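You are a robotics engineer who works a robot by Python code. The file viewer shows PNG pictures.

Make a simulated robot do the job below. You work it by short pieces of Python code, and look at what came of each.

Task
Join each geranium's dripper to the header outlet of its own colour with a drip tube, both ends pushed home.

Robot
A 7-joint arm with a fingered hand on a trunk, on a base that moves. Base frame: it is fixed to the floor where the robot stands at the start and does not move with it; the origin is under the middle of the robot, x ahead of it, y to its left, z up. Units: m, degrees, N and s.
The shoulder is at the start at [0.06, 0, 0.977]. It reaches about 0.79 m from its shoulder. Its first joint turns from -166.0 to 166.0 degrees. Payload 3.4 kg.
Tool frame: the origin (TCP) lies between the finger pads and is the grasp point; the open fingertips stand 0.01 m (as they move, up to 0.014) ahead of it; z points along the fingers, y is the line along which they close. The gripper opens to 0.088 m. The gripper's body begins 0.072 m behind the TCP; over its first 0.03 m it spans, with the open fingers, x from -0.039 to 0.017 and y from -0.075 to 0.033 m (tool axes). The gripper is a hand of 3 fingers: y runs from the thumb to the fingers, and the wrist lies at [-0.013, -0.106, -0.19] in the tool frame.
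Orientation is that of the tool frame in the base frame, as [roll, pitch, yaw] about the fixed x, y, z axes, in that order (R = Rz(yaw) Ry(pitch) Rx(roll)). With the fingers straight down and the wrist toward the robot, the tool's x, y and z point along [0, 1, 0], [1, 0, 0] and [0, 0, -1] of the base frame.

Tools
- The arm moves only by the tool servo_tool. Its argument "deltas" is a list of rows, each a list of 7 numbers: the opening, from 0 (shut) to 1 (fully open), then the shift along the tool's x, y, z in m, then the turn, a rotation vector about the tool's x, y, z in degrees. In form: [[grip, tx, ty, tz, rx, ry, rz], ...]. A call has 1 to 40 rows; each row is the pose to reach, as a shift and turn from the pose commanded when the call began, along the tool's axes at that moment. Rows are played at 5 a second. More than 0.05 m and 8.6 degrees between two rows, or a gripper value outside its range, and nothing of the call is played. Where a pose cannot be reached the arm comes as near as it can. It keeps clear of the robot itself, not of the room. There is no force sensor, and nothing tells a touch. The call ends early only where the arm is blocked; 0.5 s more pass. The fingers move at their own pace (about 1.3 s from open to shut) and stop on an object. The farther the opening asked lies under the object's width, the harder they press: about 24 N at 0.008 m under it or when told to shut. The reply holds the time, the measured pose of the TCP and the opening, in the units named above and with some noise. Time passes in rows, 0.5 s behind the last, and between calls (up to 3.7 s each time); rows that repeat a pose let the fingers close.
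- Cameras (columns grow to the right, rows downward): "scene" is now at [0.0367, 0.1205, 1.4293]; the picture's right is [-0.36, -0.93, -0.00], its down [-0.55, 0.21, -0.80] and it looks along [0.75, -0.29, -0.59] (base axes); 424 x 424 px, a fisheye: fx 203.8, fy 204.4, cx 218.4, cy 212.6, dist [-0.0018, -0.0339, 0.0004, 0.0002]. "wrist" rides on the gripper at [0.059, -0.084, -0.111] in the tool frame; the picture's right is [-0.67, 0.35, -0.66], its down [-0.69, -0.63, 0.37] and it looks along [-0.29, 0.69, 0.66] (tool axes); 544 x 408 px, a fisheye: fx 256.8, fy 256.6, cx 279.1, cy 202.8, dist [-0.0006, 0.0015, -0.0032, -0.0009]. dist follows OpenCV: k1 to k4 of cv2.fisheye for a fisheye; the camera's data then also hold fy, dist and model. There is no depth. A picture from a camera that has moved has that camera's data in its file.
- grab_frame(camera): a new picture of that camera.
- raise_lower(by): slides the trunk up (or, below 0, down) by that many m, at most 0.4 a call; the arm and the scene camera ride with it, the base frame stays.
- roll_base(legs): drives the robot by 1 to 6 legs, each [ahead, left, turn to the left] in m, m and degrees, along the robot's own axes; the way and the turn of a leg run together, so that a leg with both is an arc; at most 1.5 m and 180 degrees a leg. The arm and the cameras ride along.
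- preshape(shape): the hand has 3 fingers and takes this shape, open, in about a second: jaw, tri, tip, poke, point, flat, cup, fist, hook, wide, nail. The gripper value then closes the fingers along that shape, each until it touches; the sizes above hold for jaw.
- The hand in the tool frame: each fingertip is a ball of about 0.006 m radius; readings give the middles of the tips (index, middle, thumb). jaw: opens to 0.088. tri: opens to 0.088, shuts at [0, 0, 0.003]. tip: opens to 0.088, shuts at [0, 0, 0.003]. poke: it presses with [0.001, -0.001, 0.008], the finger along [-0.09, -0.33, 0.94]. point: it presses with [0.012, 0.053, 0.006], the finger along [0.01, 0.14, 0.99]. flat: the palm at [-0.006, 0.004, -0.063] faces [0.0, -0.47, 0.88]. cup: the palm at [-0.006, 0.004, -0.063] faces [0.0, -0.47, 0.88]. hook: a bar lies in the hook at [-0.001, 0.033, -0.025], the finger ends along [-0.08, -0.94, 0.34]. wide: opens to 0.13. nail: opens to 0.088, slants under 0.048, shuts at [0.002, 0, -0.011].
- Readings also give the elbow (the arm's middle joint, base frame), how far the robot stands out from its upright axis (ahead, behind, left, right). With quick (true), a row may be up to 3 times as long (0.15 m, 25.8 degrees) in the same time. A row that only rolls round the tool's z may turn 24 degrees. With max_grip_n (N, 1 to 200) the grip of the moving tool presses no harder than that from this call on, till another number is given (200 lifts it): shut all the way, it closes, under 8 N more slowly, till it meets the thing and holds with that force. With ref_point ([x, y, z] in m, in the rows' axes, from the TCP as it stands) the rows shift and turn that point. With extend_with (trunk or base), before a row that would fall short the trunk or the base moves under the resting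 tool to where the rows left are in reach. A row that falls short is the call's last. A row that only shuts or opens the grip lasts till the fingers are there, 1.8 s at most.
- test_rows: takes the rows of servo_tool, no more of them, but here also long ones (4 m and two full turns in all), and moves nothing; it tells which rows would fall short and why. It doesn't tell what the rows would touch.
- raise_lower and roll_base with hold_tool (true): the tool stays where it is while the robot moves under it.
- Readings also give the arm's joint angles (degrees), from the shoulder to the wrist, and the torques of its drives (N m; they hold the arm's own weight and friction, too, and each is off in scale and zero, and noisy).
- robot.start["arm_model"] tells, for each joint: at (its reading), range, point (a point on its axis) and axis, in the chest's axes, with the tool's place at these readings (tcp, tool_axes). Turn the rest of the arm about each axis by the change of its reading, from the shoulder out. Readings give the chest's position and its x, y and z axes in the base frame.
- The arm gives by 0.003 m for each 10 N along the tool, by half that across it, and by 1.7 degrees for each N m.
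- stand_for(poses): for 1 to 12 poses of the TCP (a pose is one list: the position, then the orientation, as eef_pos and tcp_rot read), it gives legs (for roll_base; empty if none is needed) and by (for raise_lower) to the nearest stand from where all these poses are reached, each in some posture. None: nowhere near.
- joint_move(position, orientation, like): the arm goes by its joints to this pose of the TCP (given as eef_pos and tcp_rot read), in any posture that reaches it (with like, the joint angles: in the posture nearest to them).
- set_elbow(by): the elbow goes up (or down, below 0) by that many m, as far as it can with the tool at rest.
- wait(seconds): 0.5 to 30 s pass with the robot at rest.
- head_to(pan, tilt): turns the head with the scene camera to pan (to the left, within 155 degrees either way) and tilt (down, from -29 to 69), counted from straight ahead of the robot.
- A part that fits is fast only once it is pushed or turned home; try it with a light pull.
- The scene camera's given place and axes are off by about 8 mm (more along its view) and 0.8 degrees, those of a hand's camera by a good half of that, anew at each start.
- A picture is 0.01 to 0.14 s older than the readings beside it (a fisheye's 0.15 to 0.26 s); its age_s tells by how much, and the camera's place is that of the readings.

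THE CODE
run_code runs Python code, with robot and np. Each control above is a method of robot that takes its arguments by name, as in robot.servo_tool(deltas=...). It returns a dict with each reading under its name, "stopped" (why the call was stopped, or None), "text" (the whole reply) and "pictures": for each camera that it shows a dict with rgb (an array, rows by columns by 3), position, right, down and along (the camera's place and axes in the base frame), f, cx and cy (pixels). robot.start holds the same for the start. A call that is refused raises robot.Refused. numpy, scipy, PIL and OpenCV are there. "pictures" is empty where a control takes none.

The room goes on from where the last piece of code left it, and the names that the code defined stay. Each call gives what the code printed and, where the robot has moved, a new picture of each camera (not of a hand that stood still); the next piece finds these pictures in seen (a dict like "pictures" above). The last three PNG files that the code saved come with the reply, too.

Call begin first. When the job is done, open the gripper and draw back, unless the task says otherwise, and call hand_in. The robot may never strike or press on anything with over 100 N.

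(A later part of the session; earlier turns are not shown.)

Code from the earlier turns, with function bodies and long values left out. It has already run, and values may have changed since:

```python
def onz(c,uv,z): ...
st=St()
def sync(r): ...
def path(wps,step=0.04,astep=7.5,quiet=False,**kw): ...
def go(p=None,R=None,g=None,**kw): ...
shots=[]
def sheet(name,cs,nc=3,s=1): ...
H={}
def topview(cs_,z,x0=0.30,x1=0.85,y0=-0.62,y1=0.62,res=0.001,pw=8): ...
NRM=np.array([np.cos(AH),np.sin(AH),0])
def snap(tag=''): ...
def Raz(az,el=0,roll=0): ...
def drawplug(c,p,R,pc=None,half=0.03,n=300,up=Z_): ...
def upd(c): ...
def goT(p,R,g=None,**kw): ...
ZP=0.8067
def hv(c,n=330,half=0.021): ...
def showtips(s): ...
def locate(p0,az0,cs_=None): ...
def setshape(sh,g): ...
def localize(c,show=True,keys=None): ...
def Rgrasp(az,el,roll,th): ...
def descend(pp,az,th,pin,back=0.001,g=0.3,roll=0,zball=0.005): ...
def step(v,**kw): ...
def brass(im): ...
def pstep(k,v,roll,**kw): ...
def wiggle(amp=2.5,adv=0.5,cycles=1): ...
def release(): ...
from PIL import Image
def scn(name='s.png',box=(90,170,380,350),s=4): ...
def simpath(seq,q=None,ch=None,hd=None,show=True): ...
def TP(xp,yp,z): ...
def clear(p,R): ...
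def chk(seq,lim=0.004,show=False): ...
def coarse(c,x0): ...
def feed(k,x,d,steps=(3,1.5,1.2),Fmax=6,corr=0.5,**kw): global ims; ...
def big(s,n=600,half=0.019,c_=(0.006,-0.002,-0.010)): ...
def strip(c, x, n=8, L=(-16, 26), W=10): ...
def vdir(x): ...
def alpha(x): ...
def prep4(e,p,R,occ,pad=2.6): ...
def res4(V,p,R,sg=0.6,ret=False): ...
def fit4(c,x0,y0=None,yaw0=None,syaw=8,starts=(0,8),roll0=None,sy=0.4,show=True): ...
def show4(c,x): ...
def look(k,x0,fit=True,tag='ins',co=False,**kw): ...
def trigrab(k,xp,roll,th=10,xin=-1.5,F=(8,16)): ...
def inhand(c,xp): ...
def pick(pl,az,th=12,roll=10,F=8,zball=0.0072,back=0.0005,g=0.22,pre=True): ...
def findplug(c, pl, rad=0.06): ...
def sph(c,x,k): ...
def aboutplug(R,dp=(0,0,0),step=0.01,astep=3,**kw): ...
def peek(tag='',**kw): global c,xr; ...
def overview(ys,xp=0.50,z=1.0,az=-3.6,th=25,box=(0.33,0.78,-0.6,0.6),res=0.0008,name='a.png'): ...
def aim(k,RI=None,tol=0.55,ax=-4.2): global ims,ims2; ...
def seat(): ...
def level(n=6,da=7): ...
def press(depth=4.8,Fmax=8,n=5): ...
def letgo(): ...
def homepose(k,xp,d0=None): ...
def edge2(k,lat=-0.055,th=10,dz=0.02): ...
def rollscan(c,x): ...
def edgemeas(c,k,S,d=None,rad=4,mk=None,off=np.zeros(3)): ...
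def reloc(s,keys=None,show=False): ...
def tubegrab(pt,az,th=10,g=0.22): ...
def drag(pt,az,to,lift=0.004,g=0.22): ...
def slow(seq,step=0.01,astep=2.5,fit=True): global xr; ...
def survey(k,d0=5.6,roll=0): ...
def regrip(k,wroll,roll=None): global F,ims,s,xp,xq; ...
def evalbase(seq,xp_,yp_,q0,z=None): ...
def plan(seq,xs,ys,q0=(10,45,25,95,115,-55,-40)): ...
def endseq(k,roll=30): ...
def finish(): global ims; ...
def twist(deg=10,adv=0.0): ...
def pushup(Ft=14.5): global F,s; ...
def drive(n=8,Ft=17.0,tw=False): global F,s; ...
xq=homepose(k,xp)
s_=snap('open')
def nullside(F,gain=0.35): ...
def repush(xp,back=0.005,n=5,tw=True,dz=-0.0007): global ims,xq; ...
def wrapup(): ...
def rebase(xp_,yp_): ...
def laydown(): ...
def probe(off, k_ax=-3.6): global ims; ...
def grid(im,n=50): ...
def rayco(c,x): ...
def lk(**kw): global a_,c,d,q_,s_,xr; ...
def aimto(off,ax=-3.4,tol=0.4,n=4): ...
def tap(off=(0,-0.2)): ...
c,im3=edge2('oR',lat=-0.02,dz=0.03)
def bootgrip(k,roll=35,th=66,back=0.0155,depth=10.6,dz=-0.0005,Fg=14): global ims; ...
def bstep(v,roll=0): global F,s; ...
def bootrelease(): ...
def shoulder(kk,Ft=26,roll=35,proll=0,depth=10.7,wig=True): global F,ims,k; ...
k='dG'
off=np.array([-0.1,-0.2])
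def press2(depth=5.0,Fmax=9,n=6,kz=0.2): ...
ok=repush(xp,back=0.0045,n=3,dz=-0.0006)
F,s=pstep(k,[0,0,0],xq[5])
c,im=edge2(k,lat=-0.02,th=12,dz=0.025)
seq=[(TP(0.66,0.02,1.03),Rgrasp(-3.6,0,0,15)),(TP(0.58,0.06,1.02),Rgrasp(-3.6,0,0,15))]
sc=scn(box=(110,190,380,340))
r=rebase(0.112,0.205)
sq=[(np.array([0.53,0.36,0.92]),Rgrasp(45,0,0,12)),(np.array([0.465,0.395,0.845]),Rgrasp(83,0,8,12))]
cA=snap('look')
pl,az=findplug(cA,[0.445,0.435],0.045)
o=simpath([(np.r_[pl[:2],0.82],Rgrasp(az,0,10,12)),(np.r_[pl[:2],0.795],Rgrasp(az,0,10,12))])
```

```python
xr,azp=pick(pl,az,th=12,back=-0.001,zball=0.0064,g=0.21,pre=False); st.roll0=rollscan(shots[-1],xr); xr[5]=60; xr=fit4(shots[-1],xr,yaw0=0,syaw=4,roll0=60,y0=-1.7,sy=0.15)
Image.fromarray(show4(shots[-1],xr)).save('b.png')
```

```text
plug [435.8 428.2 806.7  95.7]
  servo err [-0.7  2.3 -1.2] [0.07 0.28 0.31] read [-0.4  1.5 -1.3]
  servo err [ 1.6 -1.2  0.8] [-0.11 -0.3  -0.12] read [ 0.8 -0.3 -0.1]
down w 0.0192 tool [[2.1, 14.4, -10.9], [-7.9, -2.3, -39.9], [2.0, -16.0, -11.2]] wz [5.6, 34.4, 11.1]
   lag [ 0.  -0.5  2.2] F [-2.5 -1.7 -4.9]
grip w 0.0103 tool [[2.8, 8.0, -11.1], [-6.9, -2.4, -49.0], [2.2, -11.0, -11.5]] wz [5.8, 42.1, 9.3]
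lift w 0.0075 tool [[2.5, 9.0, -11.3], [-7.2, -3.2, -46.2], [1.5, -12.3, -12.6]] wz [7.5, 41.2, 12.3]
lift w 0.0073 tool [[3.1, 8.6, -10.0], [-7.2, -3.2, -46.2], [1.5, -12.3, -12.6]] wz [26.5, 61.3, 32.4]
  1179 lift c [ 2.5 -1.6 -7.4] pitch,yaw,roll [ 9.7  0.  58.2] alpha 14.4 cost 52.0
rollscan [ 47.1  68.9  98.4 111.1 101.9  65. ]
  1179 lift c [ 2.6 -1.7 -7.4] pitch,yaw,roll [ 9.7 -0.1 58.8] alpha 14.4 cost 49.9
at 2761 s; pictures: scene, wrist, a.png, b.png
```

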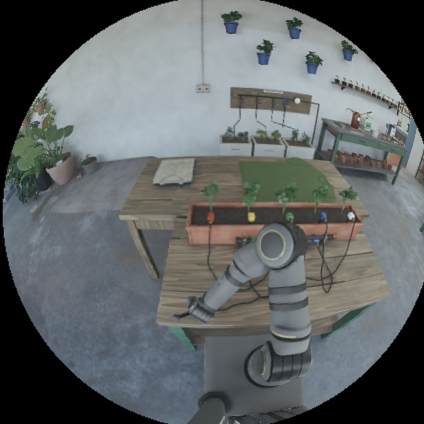

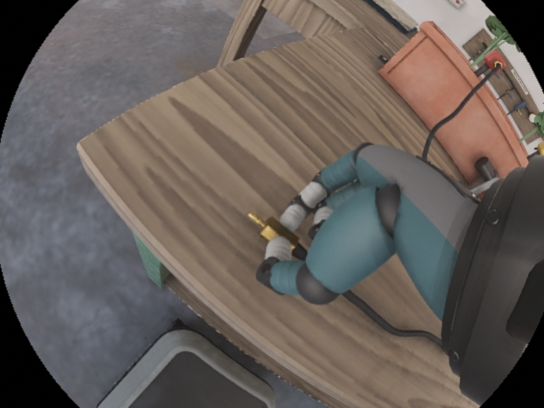

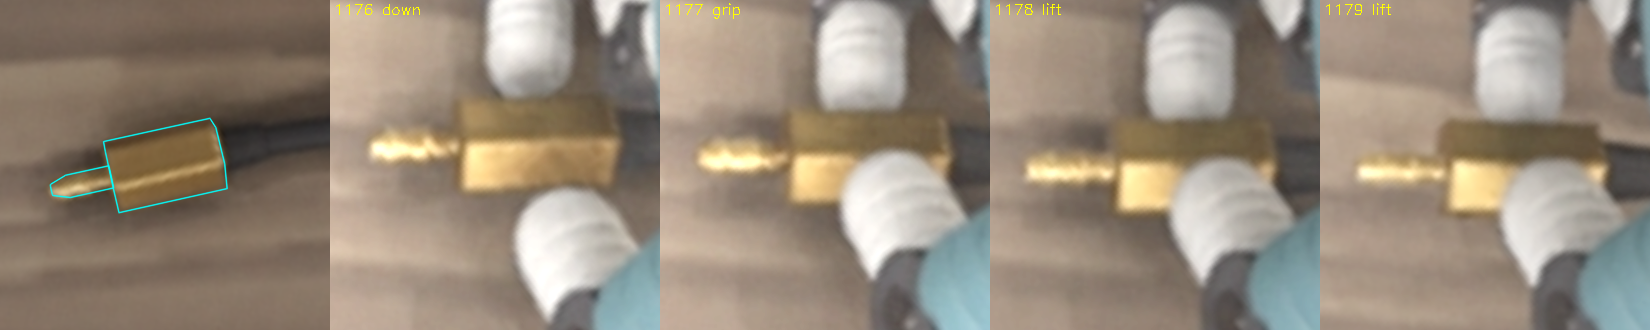

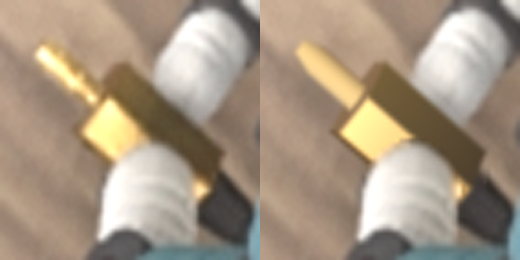

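```python
ims=[]; k='dY'; st.yaw0=0; st.tq0=None; st.roll0=60
sq=[(np.array([0.485,0.43,0.83]),Rgrasp(84,0,10,18)),(np.array([0.555,0.39,0.88]),Rgrasp(67,0,10,35)),(np.array([0.625,0.315,0.93]),Rgrasp(44,0,10,48)),(np.array([0.685,0.225,0.965]),Rgrasp(20,0,10,54)),(np.array([0.738,0.157,0.992]),Rgrasp(3,0,10,54))]
o=simpath(sq); assert min(a[0] for a in o)>1.5; chk(sq,0.0,True)
for p,R in sq:
    go(p,R,step=0.007,astep=1.8,quiet=True); c=snap('carry'); showtips(c); ims.append(hv(c,n=330))
    assert c['tips'][0,1]-c['tips'][2,1]>0.0135,'grip empty'
sheet('a.png',ims,5); scn(box=(150,190,420,340))
```

```text
[0.485 0.43  0.83 ] margin 13.1 err mm 0.0 [  7.  50.  48. 131.  52. -40. -27.]
[0.555 0.39  0.88 ] margin 13.7 err mm 0.0 [ 27.  49.  55. 133.  39. -39.  -6.]
[0.625 0.315 0.93 ] margin 13.0 err mm 0.0 [ 40.  49.  61. 133.  37. -48.  11.]
[0.685 0.225 0.965] margin 15.7 err mm 0.0 [ 41.  49.  61. 124.  47. -58.  17.]
[0.738 0.157 0.992] margin 27.7 err mm 0.0 [ 37.  51.  59. 108.  61. -63.  11.]
clearance 62.5 index/dY
carry w 0.0073 tool [[3.0, 7.7, -9.5], [-7.2, -3.2, -46.2], [1.5, -12.3, -12.6]] wz [40.8, 74.0, 46.8]
carry w 0.0073 tool [[3.0, 7.7, -9.5], [-7.2, -3.2, -46.2], [2.2, -12.0, -11.0]] wz [90.7, 116.5, 94.8]
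carry w 0.0072 tool [[3.0, 7.7, -9.5], [-7.2, -3.2, -46.2], [2.2, -12.0, -11.0]] wz [140.3, 159.0, 144.2]
carry w 0.0072 tool [[3.0, 7.7, -9.5], [-7.2, -3.2, -46.2], [2.2, -12.0, -11.0]] wz [174.1, 189.1, 177.7]
carry w 0.0072 tool [[3.0, 7.7, -9.5], [-7.2, -3.2, -46.2], [2.2, -12.0, -11.0]] wz [203.2, 218.3, 206.9]
at 2780 s; pictures: scene, wrist, a.png, s.png
```

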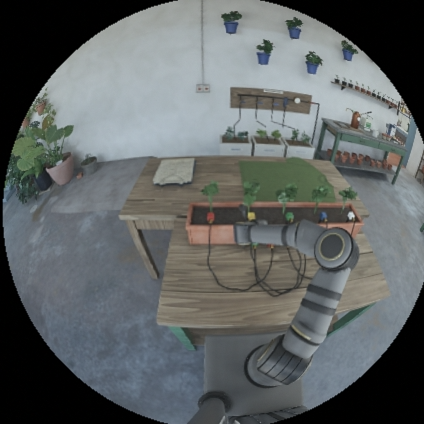

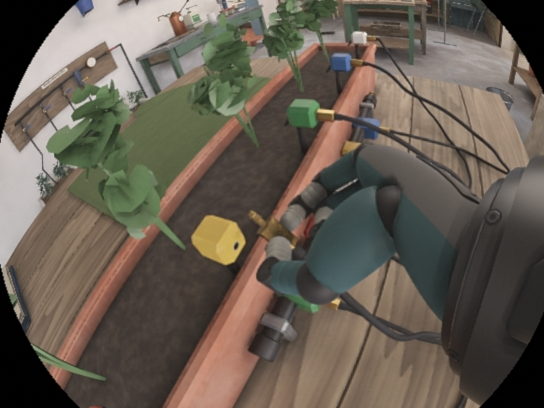

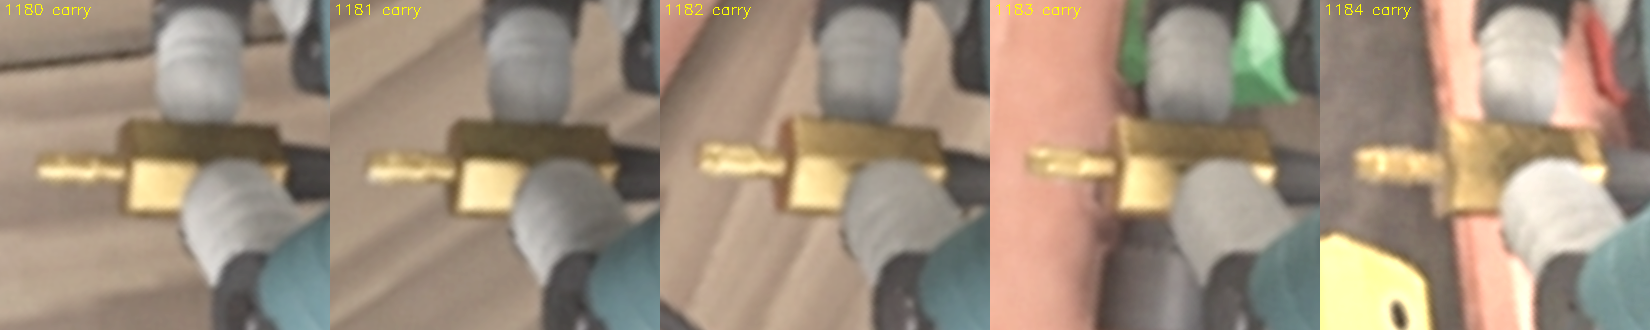

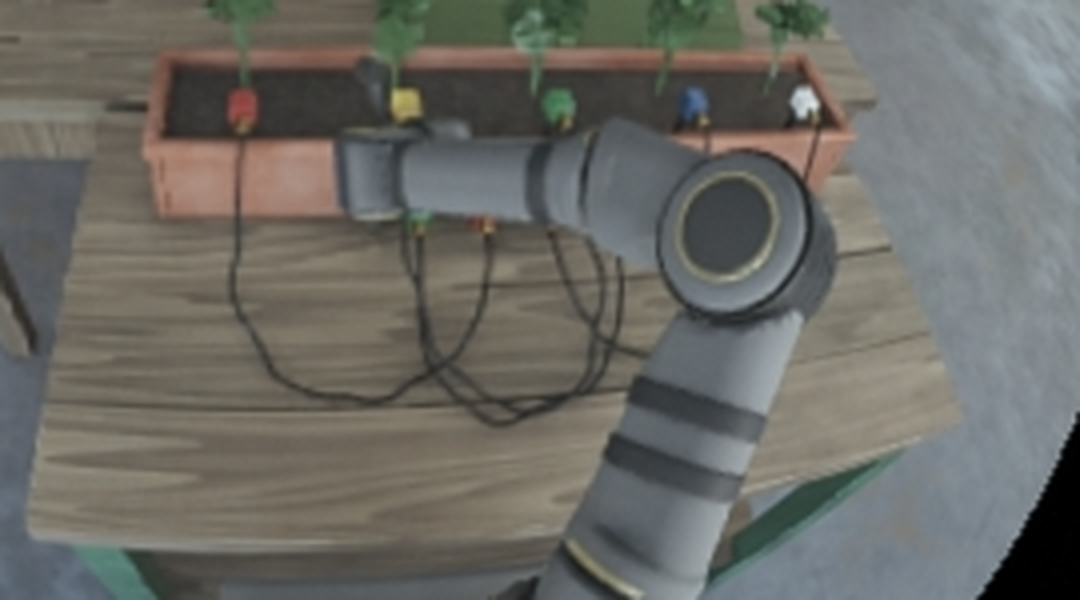

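```python
ims=[]
sq=[(TP(0.724,0.2025,0.975),Rgrasp(0,0,10,38)),(TP(0.722,0.202,0.965),Rgrasp(-2,0,10,23)),(TP(0.722,0.202,0.961),Rgrasp(-3.6,0,10,9))]
chk(sq,0.0,True); o=simpath(sq); assert min(a[0] for a in o)>2
for p,R in sq:
    go(p,R,step=0.005,astep=1.5,quiet=True); c=snap('carry'); showtips(c); ims.append(hv(c,n=400))
    assert c['tips'][0,1]-c['tips'][2,1]>0.0135,'grip empty'
sheet('a.png',ims,3)
st.y0=-2.0; st.roll0=60; st.tq0=st.last['joint torques']; ims=[]; ims2=[]; lk(co=True); sheet('b.png',ims2,1)
```

```text
clearance 32.0 cam/fdY
[0.735 0.157 0.975] margin 43.7 err mm 0.1 [ 34.  53.  60.  98.  80. -66. -12.]
[0.733 0.156 0.965] margin 41.0 err mm 0.1 [ 30.  58.  60.  84.  92. -74. -32.]
[0.733 0.156 0.961] margin 29.6 err mm 0.1 [ 22.  64.  60.  66. 100. -85. -50.]
carry w 0.0072 tool [[3.0, 7.7, -9.5], [-7.2, -3.2, -46.2], [2.2, -12.0, -11.0]] wz [185.4, 209.5, 189.4]
carry w 0.0072 tool [[3.0, 7.7, -9.5], [-7.2, -3.2, -46.2], [2.2, -12.0, -11.0]] wz [176.9, 208.0, 181.4]
carry w 0.0072 tool [[3.0, 7.7, -9.5], [-7.2, -3.2, -46.2], [2.2, -12.0, -11.0]] wz [172.1, 208.2, 176.9]
  1188 ins c [ 2.8 -2.  -7.5] pitch,yaw,roll [-1.4  2.6 59.7] alpha 21.1 cost 77.0
   ball [-22.2  -3.5   4.6] app,ray,perp [-22.5  -2.3  -5.4] az,el [-4. 10.] hand [-42.5  -2.7  -6.6] w 0.0072 F [ 0.1 -0.  -0.5]
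at 2789 s; pictures: scene, wrist, a.png, b.png
```

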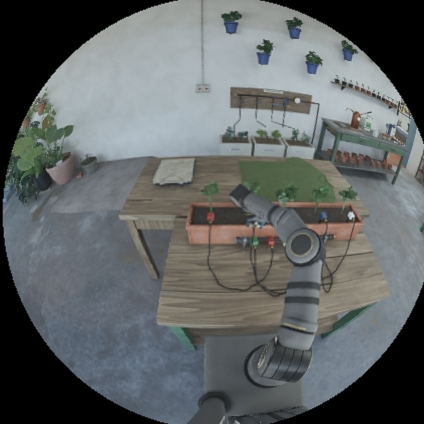

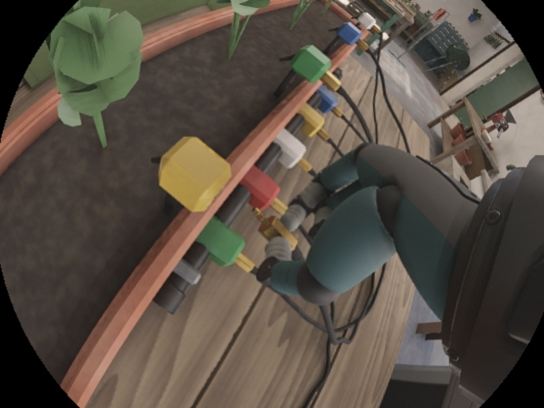

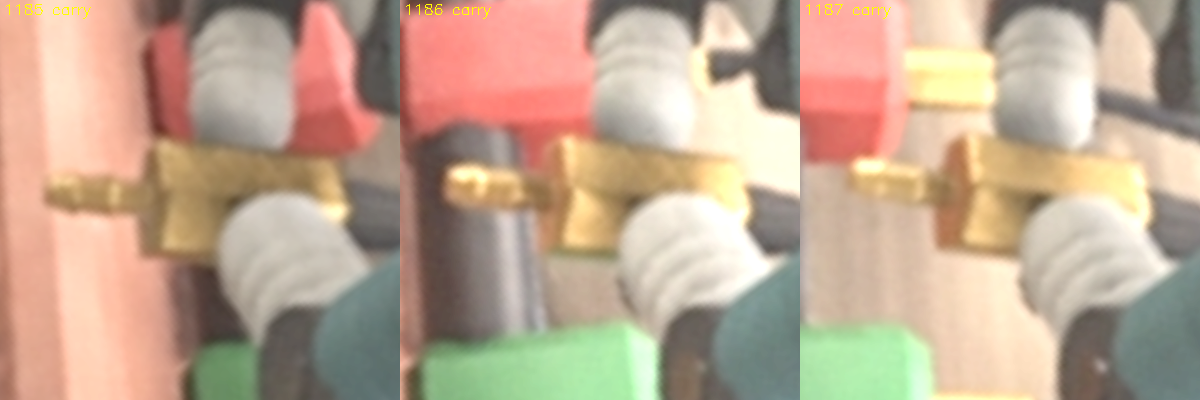

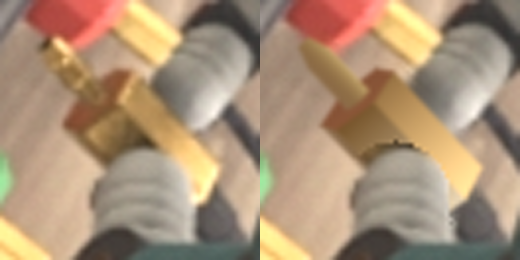

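```python
ims=[];ims2=[]; st.yaw0=2; aboutplug(Rgrasp(-2.0,0,11,7.5),step=0.005,astep=1.5); st.tq0=st.last['joint torques']
step(np.array([-8,0,0])-s_); lk(); off=np.array([-0.1,-0.3])
step(np.array([-4,*off])-s_); lk()
ok=aimto(off,ax=-4.0,n=3,tol=0.5); print(ok)
sheet('a.png',ims,5); sheet('b.png',ims2[-3:],3)
```

```text
Traceback (most recent call last):
  File "code296", line 2, in <module>
    step(np.array([-8,0,0])-s_); lk(); off=np.array([-0.1,-0.3])
                                 ~~^^
  File "code211", line 11, in lk
    assert c['tips'][0,1]-c['tips'][2,1]>0.0135,'grip empty'
           ^^^^^^^^^^^^^^^^^^^^^^^^^^^^^^^^^^^^
AssertionError: grip empty
at 2792 s; pictures: scene, wrist
```

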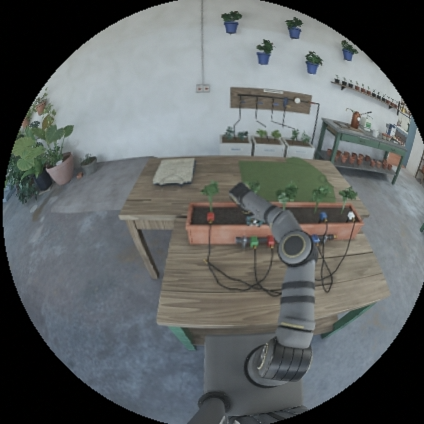

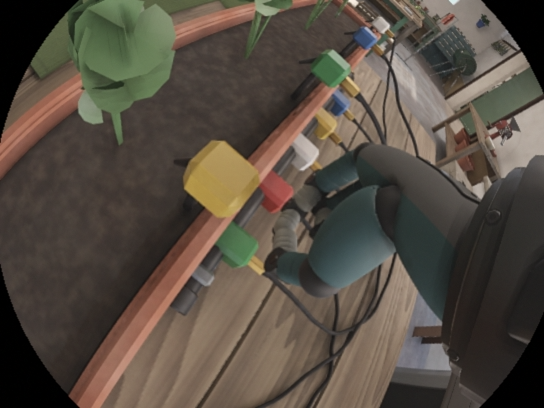

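```python
st.y0=None; go(g=0.25,max_grip_n=200,quiet=True); cs=[]
sq=[(TP(0.66,0.22,0.98),Rgrasp(-3.6,0,8,10)),(TP(0.58,0.30,0.93),Rgrasp(10,0,10,14))]; chk(sq,0.0,True)
for p,R in sq: go(p,R,quiet=True); c=snap('look'); localize(c,False); upd(c); cs.append(c)
Image.fromarray(np.hstack([topview([c_],ZP-0.003,0.42,0.78,0.05,0.50,0.0006) for c_ in cs])).save('a.png'); scn(box=(150,190,420,340))
```

```text
clearance 28.2 cam/fdY
at 2796 s; pictures: scene, wrist, a.png, s.png
```

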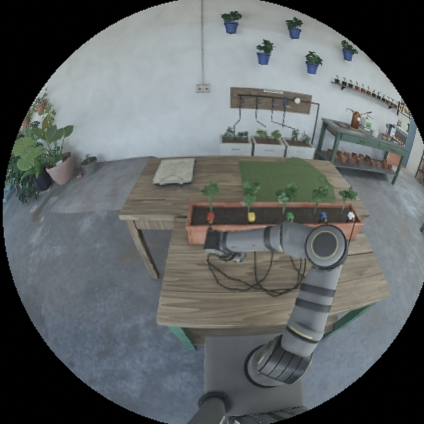

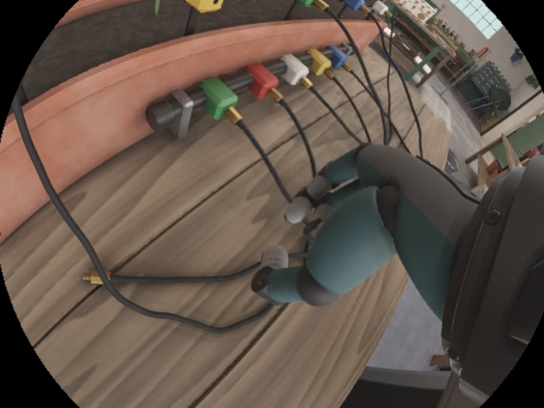

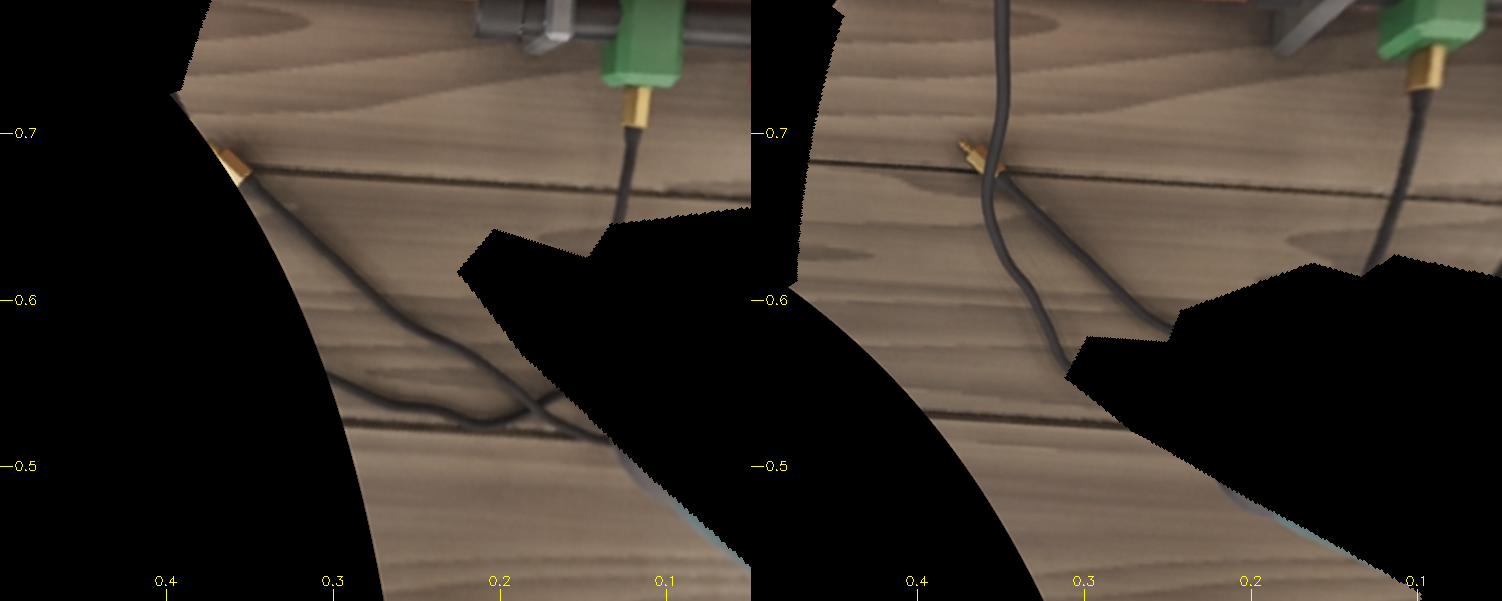

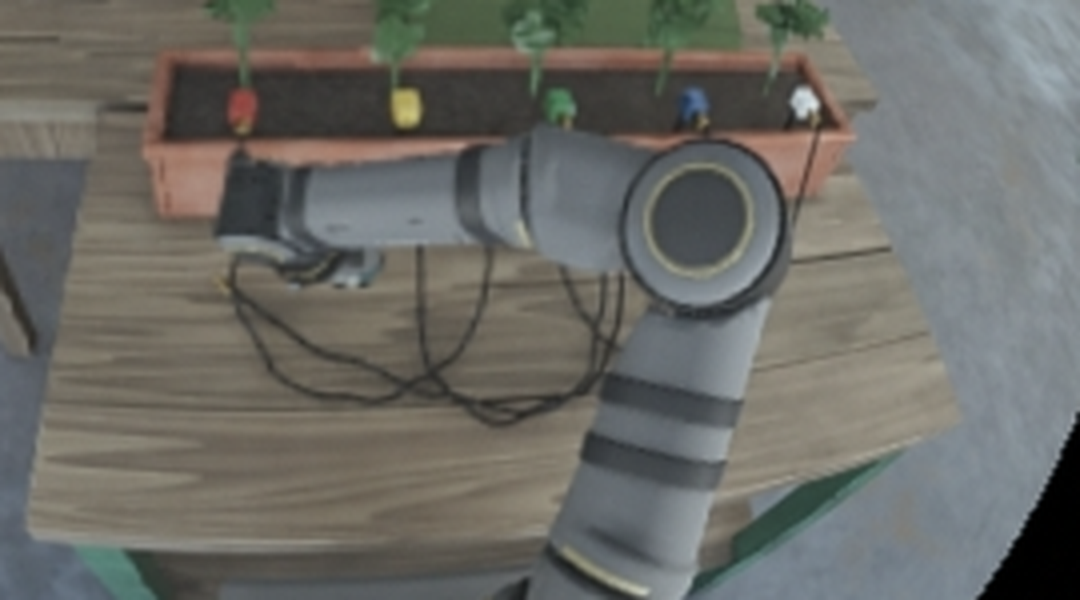

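```python
st.dp=np.zeros(3); st.dR=np.eye(3)
sq=[(np.array([0.555,0.235,0.875]),Rgrasp(40,0,0,10))]; o=simpath(sq+[(np.array([0.60,0.272,0.797]),Rgrasp(45,0,0,10)),(np.array([0.52,0.24,0.81]),Rgrasp(30,0,0,10)),(np.array([0.45,0.215,0.81]),Rgrasp(15,0,0,10)),(np.array([0.45,0.215,0.84]),Rgrasp(15,0,0,10))])
for p,R in sq: go(p,R,0.22,quiet=True)
cA=snap('look'); Image.fromarray(topview([cA],ZP-0.003,0.48,0.72,0.12,0.42,0.0003)).save('a.png')
```

```text
[0.555 0.235 0.875] margin 13.8 err mm 0.0 [ 36.  49.  60. 133.  69. -66. -28.]
[0.6   0.272 0.797] margin 19.0 err mm 0.0 [ 21.  66.  48. 116.  58. -65. -29.]
[0.52 0.24 0.81] margin 15.5 err mm 0.0 [ 26.  63.  51. 132.  64. -76. -11.]
[0.45  0.215 0.81 ] margin 6.2 err mm 0.0 [ 28.  64.  52. 141.  70. -84.   7.]
[0.45  0.215 0.84 ] margin 3.2 err mm 0.0 [ 32.  59.  58. 144.  75. -84.   4.]
at 2798 s; pictures: scene, wrist, a.png
```

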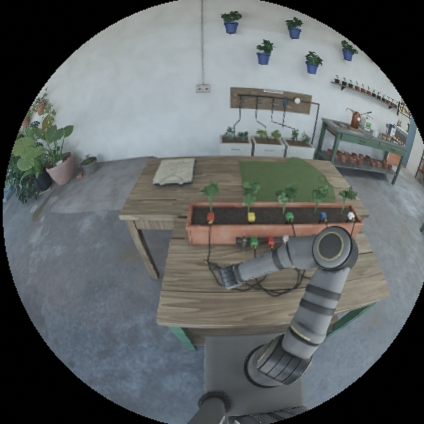

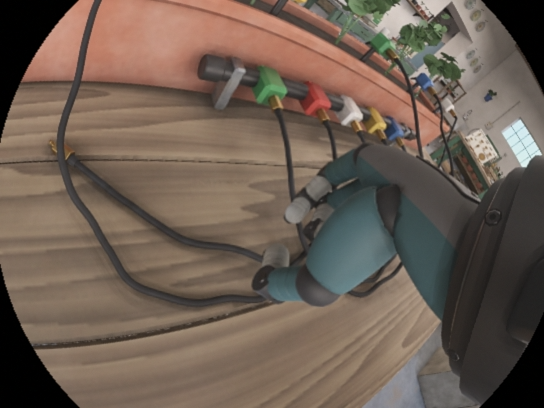

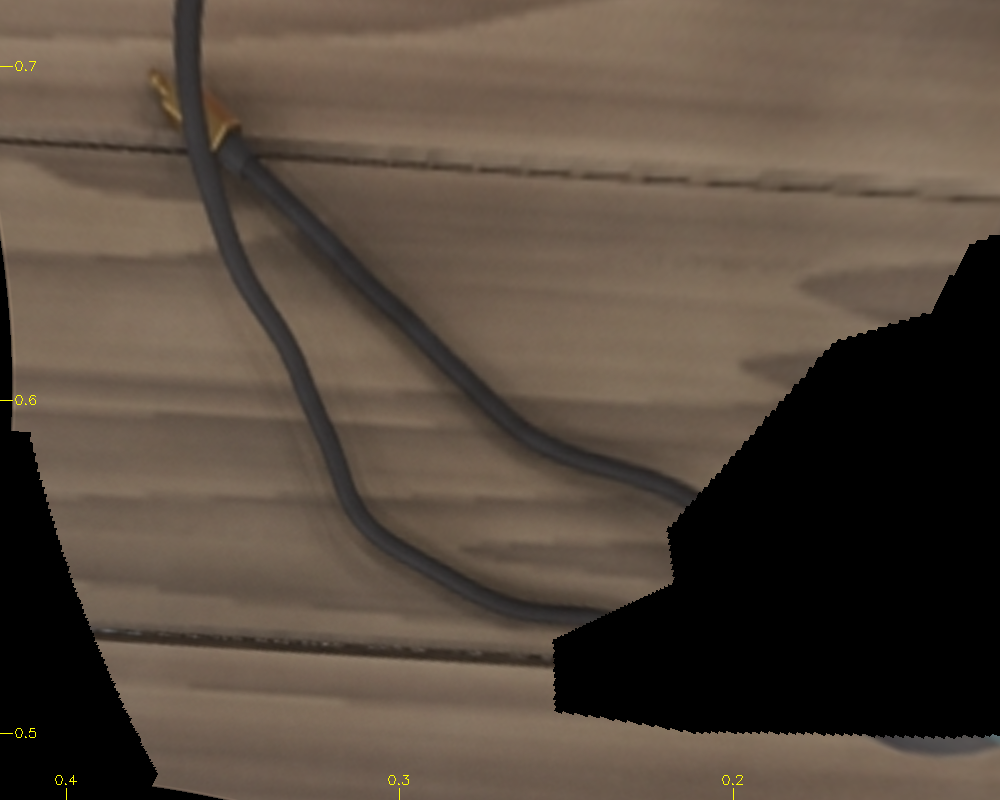

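```python
b,s=drag(np.array([0.606,0.279]),42,[(0.56,0.24,33,0.012),(0.52,0.215,15,0.012),(0.487,0.215,0,0.006)])
sheet('b.png',[hv(b),hv(s)],2)
sq=[(np.array([0.53,0.225,0.865]),Rgrasp(10,0,0,12))]; o=simpath(sq); assert min(a[0] for a in o)>2
for p,R in sq: go(p,R,0.22,quiet=True)
cA=snap('look'); Image.fromarray(topview([cA],ZP-0.003,0.48,0.72,0.10,0.40,0.0003)).save('a.png'); pl,az=findplug(cA,[0.59,0.255],0.06); print(pl,az)
```

```text
servo err [1.5 0.9 1. ] [ 0.2  -0.01 -0.04] read [1.2 1.  0.2]
  servo err [ 0.1  0.7 -0.6] [ 0.21 -0.22  0.12] read [ 1.5  0.3 -0.2]
down w 0.0211 tool [[1.8, 16.5, -10.9], [-8.4, -2.4, -39.2], [1.3, -17.2, -11.1]] wz [6.2, 32.4, 6.3]
   lag [-0.4 -0.   0.7] F [-0.1 -0.1 -0. ]
grip w 0.0002 tool [[4.4, 4.7, -9.9], [-7.5, -2.2, -46.2], [2.5, -9.8, -10.7]] wz [5.9, 39.8, 6.4]
lift w 0.0002 tool [[3.7, 3.7, -8.8], [-8.1, -2.6, -45.5], [2.5, -9.8, -10.7]] wz [11.8, 46.0, 13.5]
drag w 0.0002 tool [[3.7, 3.7, -8.8], [-8.1, -2.6, -45.5], [2.5, -9.8, -10.7]] wz [19.5, 53.6, 21.1]
[0.53  0.225 0.865] margin 18.0 err mm 0.0 [ 31.  58.  62. 128.  82. -83.  -7.]
[([0.589, 0.308], -53, 495)]
[0.5895 0.3077 0.8067] -52.902355944998455
at 2818 s; pictures: scene, wrist, b.png, a.png
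```

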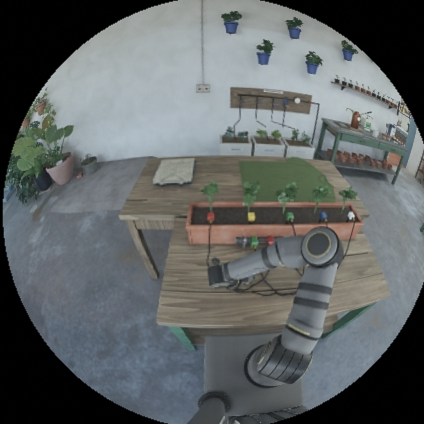

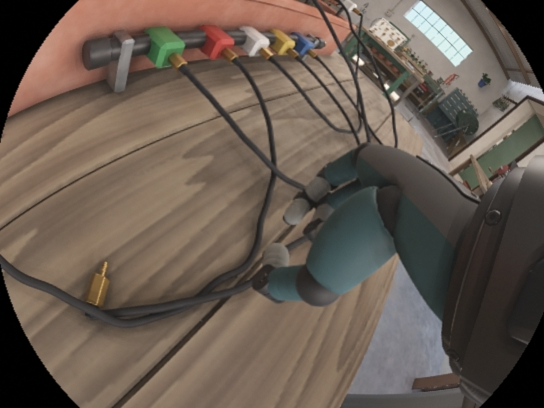

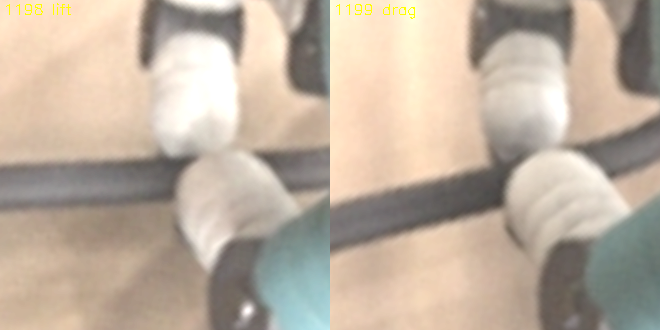

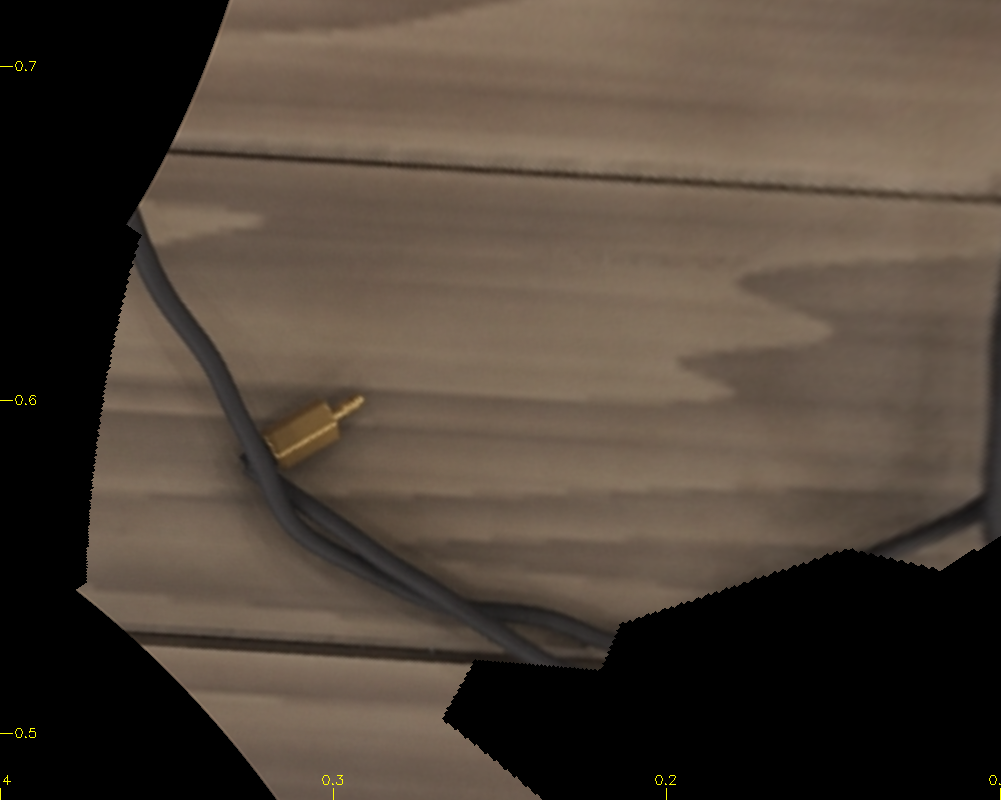

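```python
az=-57; sq=[(np.r_[pl[:2],ZP]-0.035*Raz(az)[:,0]+[0,0,0.06],Rgrasp(az,0,0,12))]; o=simpath(sq+[(np.r_[pl[:2],0.795],Rgrasp(az,0,4,12))]); assert min(a[0] for a in o)>2; chk(sq,0.0,True)
go(*sq[0],0.21,quiet=True); c0=snap('look'); pp,azp=locate(pl,az,[c0]); print(clear(pp-[0,0,0.012],Rgrasp(azp,0,4,12)))
Image.fromarray(topview([c0],ZP-0.001,0.54,0.64,0.25,0.37,0.00015)).save('b.png'); Image.fromarray(drawplug(c0,pp,Raz(azp),n=400)).save('a.png')
```

```text
[0.57  0.337 0.867] margin 7.5 err mm 0.0 [  -1.   80.   61.   65.  118. -108.   27.]
[0.589 0.308 0.795] margin 12.5 err mm 0.0 [  1.  86.  57.  63. 112. -98.  24.]
clearance 106.9 cam/dR
plug [589.5 312.5 806.7 -61. ]
(np.float64(0.08082021690427345), 'cam/planter')
at 2821 s; pictures: scene, wrist, b.png, a.png
```

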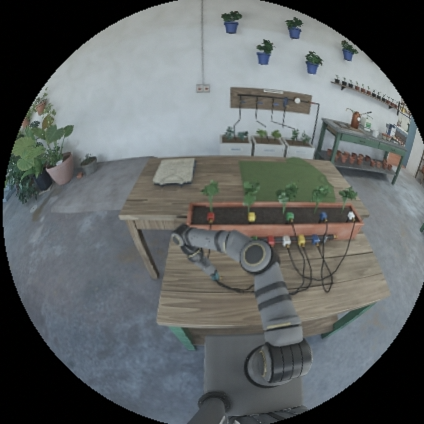

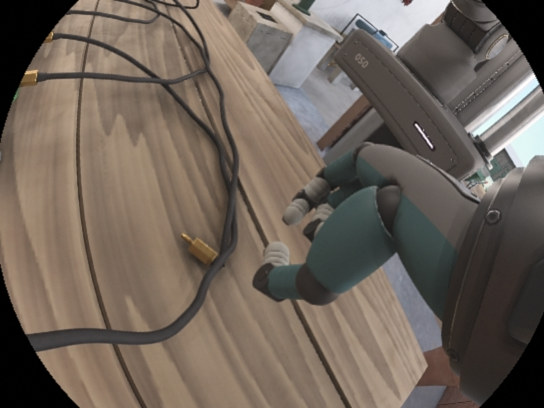

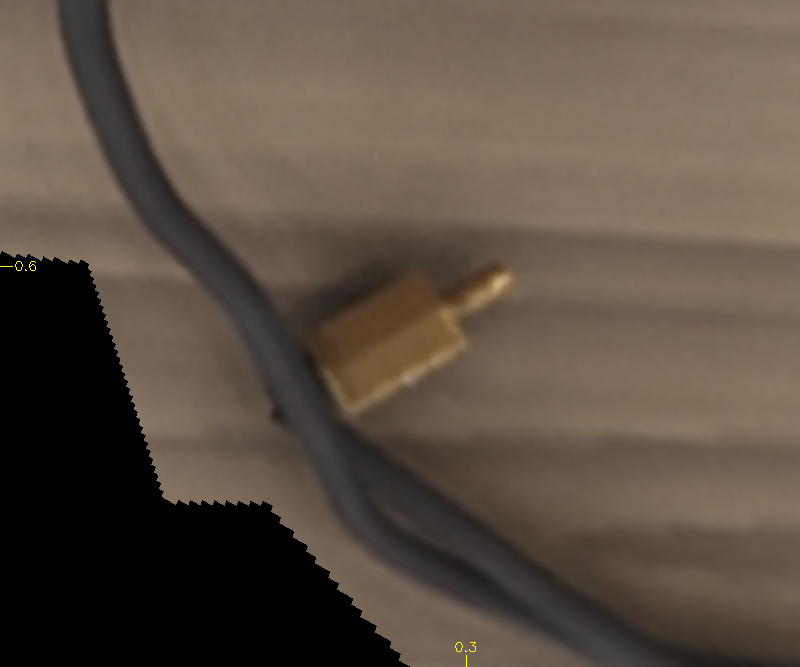

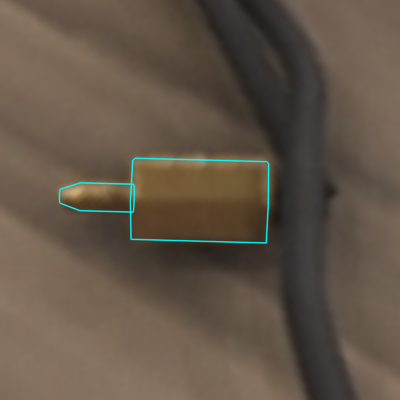

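```python
def deeppick(pp,az,th=10,roll=3,back=-0.002,g=0.2,zball=0.0052,F=8):
    seq=[descend(pp,az,th,[0.002,0,-0.0115],back=back,g=g,roll=roll,zball=zball)]
    path([(st.p,st.R,0.0)]*3,max_grip_n=F,quiet=True); a=snap('grip'); showtips(a); seq.append(a)
    for v in (np.array([0,0,0.004]),0.02*Raz(az)[:,0]+[0,0,0.004]):
        go(st.p+v,step=0.004,quiet=True); b=snap('lift'); showtips(b); seq.append(b)
    sheet('a.png',[hv(s,n=400) for s in seq],4); return b
b=deeppick(pp,azp); assert b['w']>0.003
for x0 in ([0.5,-1.7,-8,10,0,60],[0.5,-1.9,-12,10,0,38]): xr=fit4(b,x0,yaw0=0,syaw=4,roll0=x0[5],y0=-1.8,sy=0.15)
Image.fromarray(show4(b,xr)).save('b.png')
```

```text
servo err [ 0.  -0.9 -0.6] [ 0.08 -0.06 -0.02] read [-1.   0.   0.9]
  servo err [0.8 1.  0.4] [ 0.13  0.01 -0.05] read [1.2 1.5 0.7]
down w 0.0185 tool [[2.1, 13.9, -11.1], [-7.2, -3.1, -39.6], [2.7, -14.9, -10.3]] wz [7.3, 34.4, 7.9]
   lag [-2.8 -0.3  3.1] F [-0.3 -1.2 -6.8]
grip w 0.0086 tool [[3.3, 10.5, -10.8], [-7.3, -2.2, -49.2], [1.2, -11.5, -11.6]] wz [7.7, 44.1, 9.0]
lift w 0.008 tool [[2.9, 8.7, -9.5], [-7.3, -2.2, -49.2], [1.2, -11.5, -11.6]] wz [8.2, 45.9, 10.9]
lift w 0.0075 tool [[2.9, 8.7, -9.5], [-7.3, -2.2, -49.2], [1.2, -11.5, -11.6]] wz [11.5, 49.2, 14.3]
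  1208 lift c [  1.3  -1.8 -13.8] pitch,yaw,roll [-6.7  5.4 45.2] alpha 24.1 cost 75.5
  1208 lift c [  1.   -1.8 -14. ] pitch,yaw,roll [-5.5  5.6 41.4] alpha 23.3 cost 81.1
at 2832 s; pictures: scene, wrist, a.png, b.png
```

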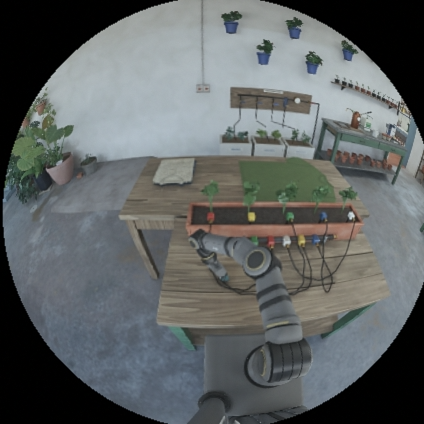

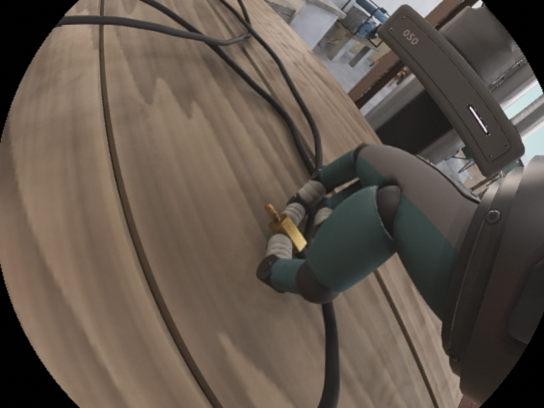

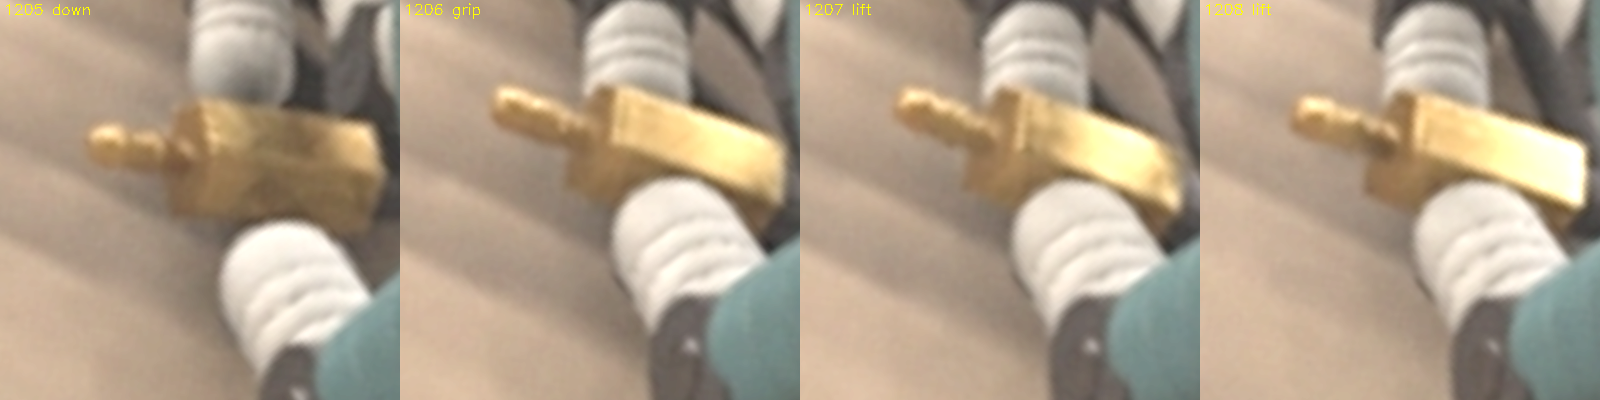

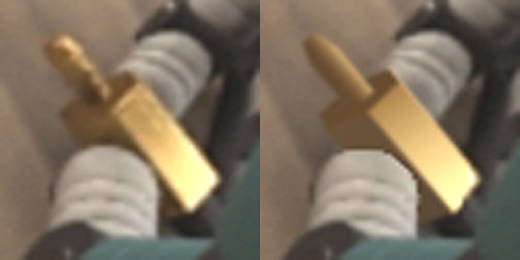

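```python
ims=[]; print(st.p)
sq=[(np.array([0.612,0.265,0.806]),Rgrasp(-35,0,3,8)),(np.array([0.625,0.245,0.806]),Rgrasp(5,0,3,6)),(np.array([0.632,0.243,0.803]),Rgrasp(12,0,2,5))]
o=simpath(sq); assert min(a[0] for a in o)>2; chk(sq,0.0,True)
for p,R in sq:
    go(p,R,step=0.006,astep=2.5,quiet=True); c=snap('carry'); showtips(c); ims.append(hv(c,n=330))
    assert c['tips'][0,1]-c['tips'][2,1]>0.0135,'grip empty'
upd(c); goT([st.p[0]+st.dp[0],st.p[1]+st.dp[1],0.7965],st.dR@st.R,step=0.003,quiet=True); s=snap('low'); showtips(s); ims.append(hv(s,n=330))
go(g=0.24,max_grip_n=200,quiet=True); s=snap('open'); ims.append(hv(s,n=330)); go(st.p+[0,0,0.03],step=0.01,quiet=True)
go(st.p+[-0.04,-0.008,0.025],Rgrasp(12,0,0,12),quiet=True); cA=snap('look'); sheet('a.png',ims,5)
Image.fromarray(topview([cA],ZP-0.002,0.52,0.70,0.14,0.36,0.0003)).save('b.png'); pl,az=findplug(cA,[0.63,0.24],0.04); print(pl,az)
```

```text
[0.5994 0.2963 0.7996]
[0.612 0.265 0.806] margin 17.9 err mm 0.0 [  6.  79.  52.  73. 107. -92.   2.]
[0.625 0.245 0.806] margin 24.3 err mm 0.0 [ 14.  71.  49.  93.  89. -78. -23.]
[0.632 0.243 0.803] margin 38.8 err mm 0.0 [ 14.  71.  48.  93.  86. -76. -28.]
clearance 61.9 cam/planter
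carry w 0.0075 tool [[2.9, 8.7, -9.5], [-7.3, -2.2, -49.2], [1.2, -11.5, -11.6]] wz [17.7, 56.1, 20.6]
carry w 0.0075 tool [[2.9, 8.7, -9.5], [-7.3, -2.2, -49.2], [1.2, -11.5, -11.6]] wz [17.0, 55.9, 19.9]
carry w 0.0075 tool [[2.9, 8.7, -9.5], [-7.3, -2.2, -49.2], [1.2, -11.5, -11.6]] wz [15.0, 54.0, 17.6]
low w 0.0075 tool [[2.9, 8.7, -9.5], [-7.3, -2.2, -49.2], [1.2, -11.5, -11.6]] wz [5.8, 44.8, 8.4]
[]
Traceback (most recent call last):
  File "code302", line 10, in <module>
    Image.fromarray(topview([cA],ZP-0.002,0.52,0.70,0.14,0.36,0.0003)).save('b.png'); pl,az=findplug(cA,[0.63,0.24],0.04); print(pl,az)
                                                                                            ~~~~~~~~^^^^^^^^^^^^^^^^^^^^^
  File "code139", line 18, in findplug
    out.sort(key=lambda t:t[0]); print([(o[1].round(3).tolist(),round(o[2]),o[3]) for o in out]); return np.r_[out[0][1],ZP],out[0][2]
                                                                                                               ~~~^^^
IndexError: list index out of range
at 2847 s; pictures: scene, wrist, a.png, b.png
```

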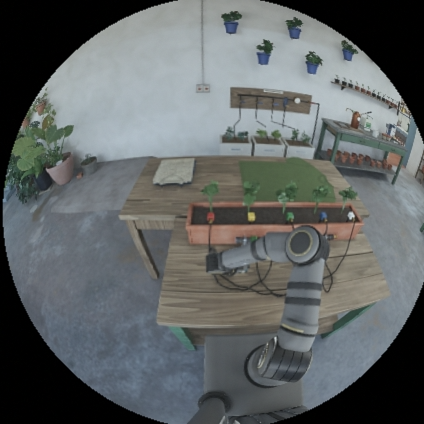

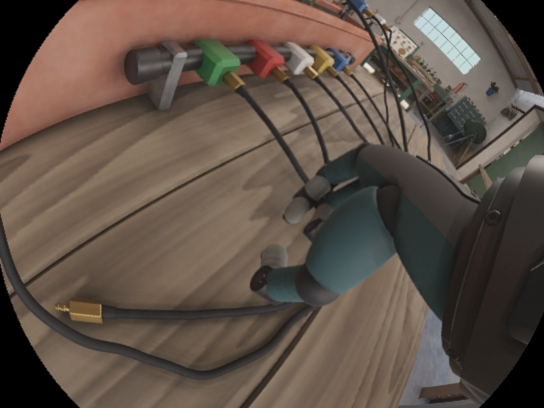

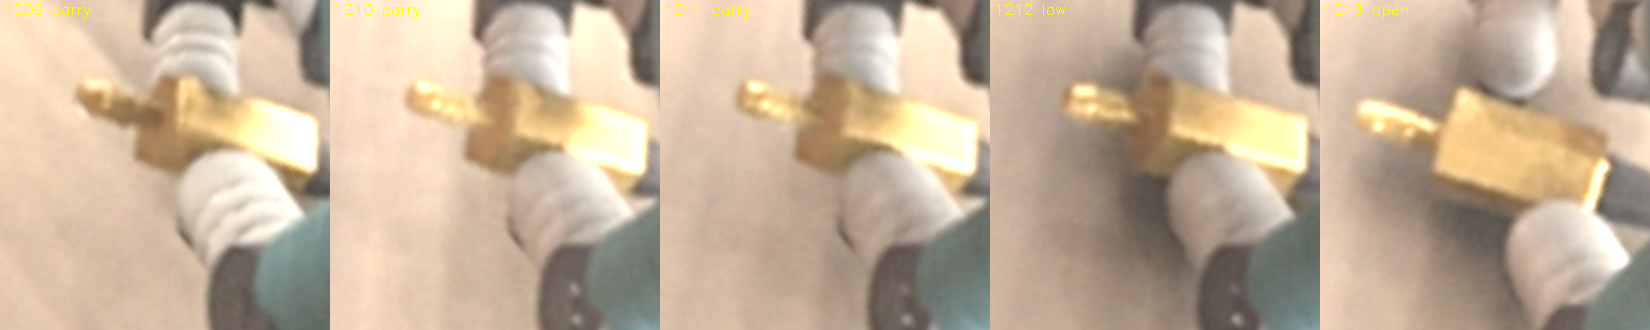

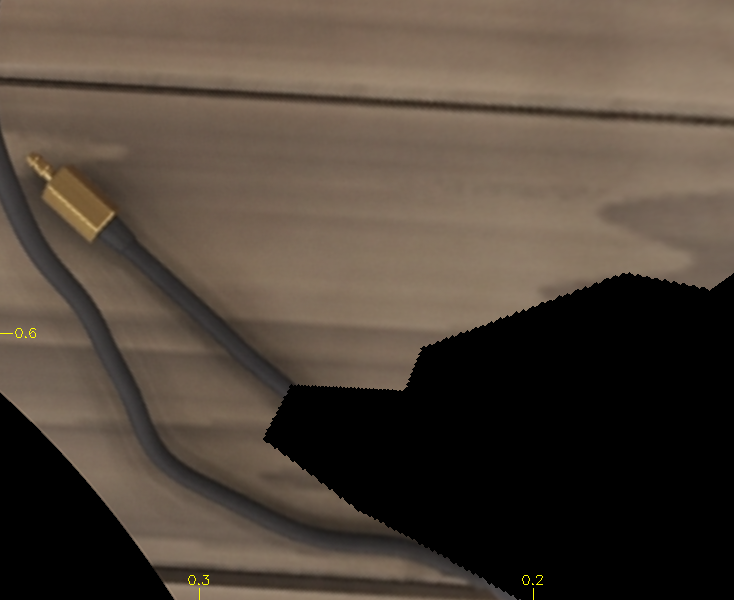

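```python
st.dp=np.zeros(3); st.dR=np.eye(3)
o=simpath([(np.array([0.555,0.30,0.85]),Rgrasp(57,0,0,10)),(np.array([0.555,0.30,0.797]),Rgrasp(57,0,0,10)),(np.array([0.553,0.365,0.81]),Rgrasp(57,0,0,10))]); assert min(a[0] for a in o)>2
b,s=drag(np.array([0.5535,0.298]),60,[(0.553,0.368,55,0.004)])
sheet('a.png',[hv(b),hv(s)],2)
sq=[(np.array([0.585,0.295,0.865]),Rgrasp(35,0,0,12))]; o=simpath(sq); assert min(a[0] for a in o)>2
for p,R in sq: go(p,R,0.22,quiet=True)
cA=snap('look'); Image.fromarray(topview([cA],ZP-0.003,0.50,0.72,0.18,0.45,0.0003)).save('b.png'); pl,az=findplug(cA,[0.64,0.336],0.05); print(pl,az)
```

```text
[0.555 0.3   0.85 ] margin 16.1 err mm 0.0 [ 24.  51.  54. 131.  61. -60. -31.]
[0.555 0.3   0.797] margin 18.1 err mm 0.0 [ 19.  61.  46. 126.  52. -62. -25.]
[0.553 0.365 0.81 ] margin 23.2 err mm 0.0 [  9.  64.  51. 120.  60. -68. -27.]
  servo err [ 0.4 -1.6  0. ] [ 0.06 -0.01 -0.03] read [ 0.1 -1.   0.3]
  servo err [ 1.   0.3 -0.4] [0.14 0.08 0.11] read [ 0.1 -0.  -1. ]
down w 0.0198 tool [[2.0, 15.7, -10.0], [-7.8, -3.1, -39.7], [2.4, -16.0, -11.2]] wz [6.1, 33.5, 7.0]
   lag [-0.2  0.8  1.2] F [-0.  -0.3  0.3]
grip w 0.0007 tool [[2.9, 4.9, -9.8], [-7.1, -3.2, -46.3], [2.2, -9.5, -11.2]] wz [6.1, 40.3, 7.3]
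lift w 0.0 tool [[2.4, 4.6, -9.5], [-6.9, -3.1, -45.2], [2.2, -9.5, -11.2]] wz [13.8, 47.3, 15.3]
drag w 0.0004 tool [[3.1, 5.4, -10.0], [-6.8, -2.5, -46.2], [2.2, -9.5, -11.2]] wz [18.4, 52.3, 19.4]
[0.585 0.295 0.865] margin 25.6 err mm 0.0 [ 20.  56.  57. 120.  74. -72. -24.]
[([0.646, 0.35], 48, 562)]
[0.6459 0.3502 0.8067] 47.70738842277564
at 2865 s; pictures: scene, wrist, a.png, b.png
```

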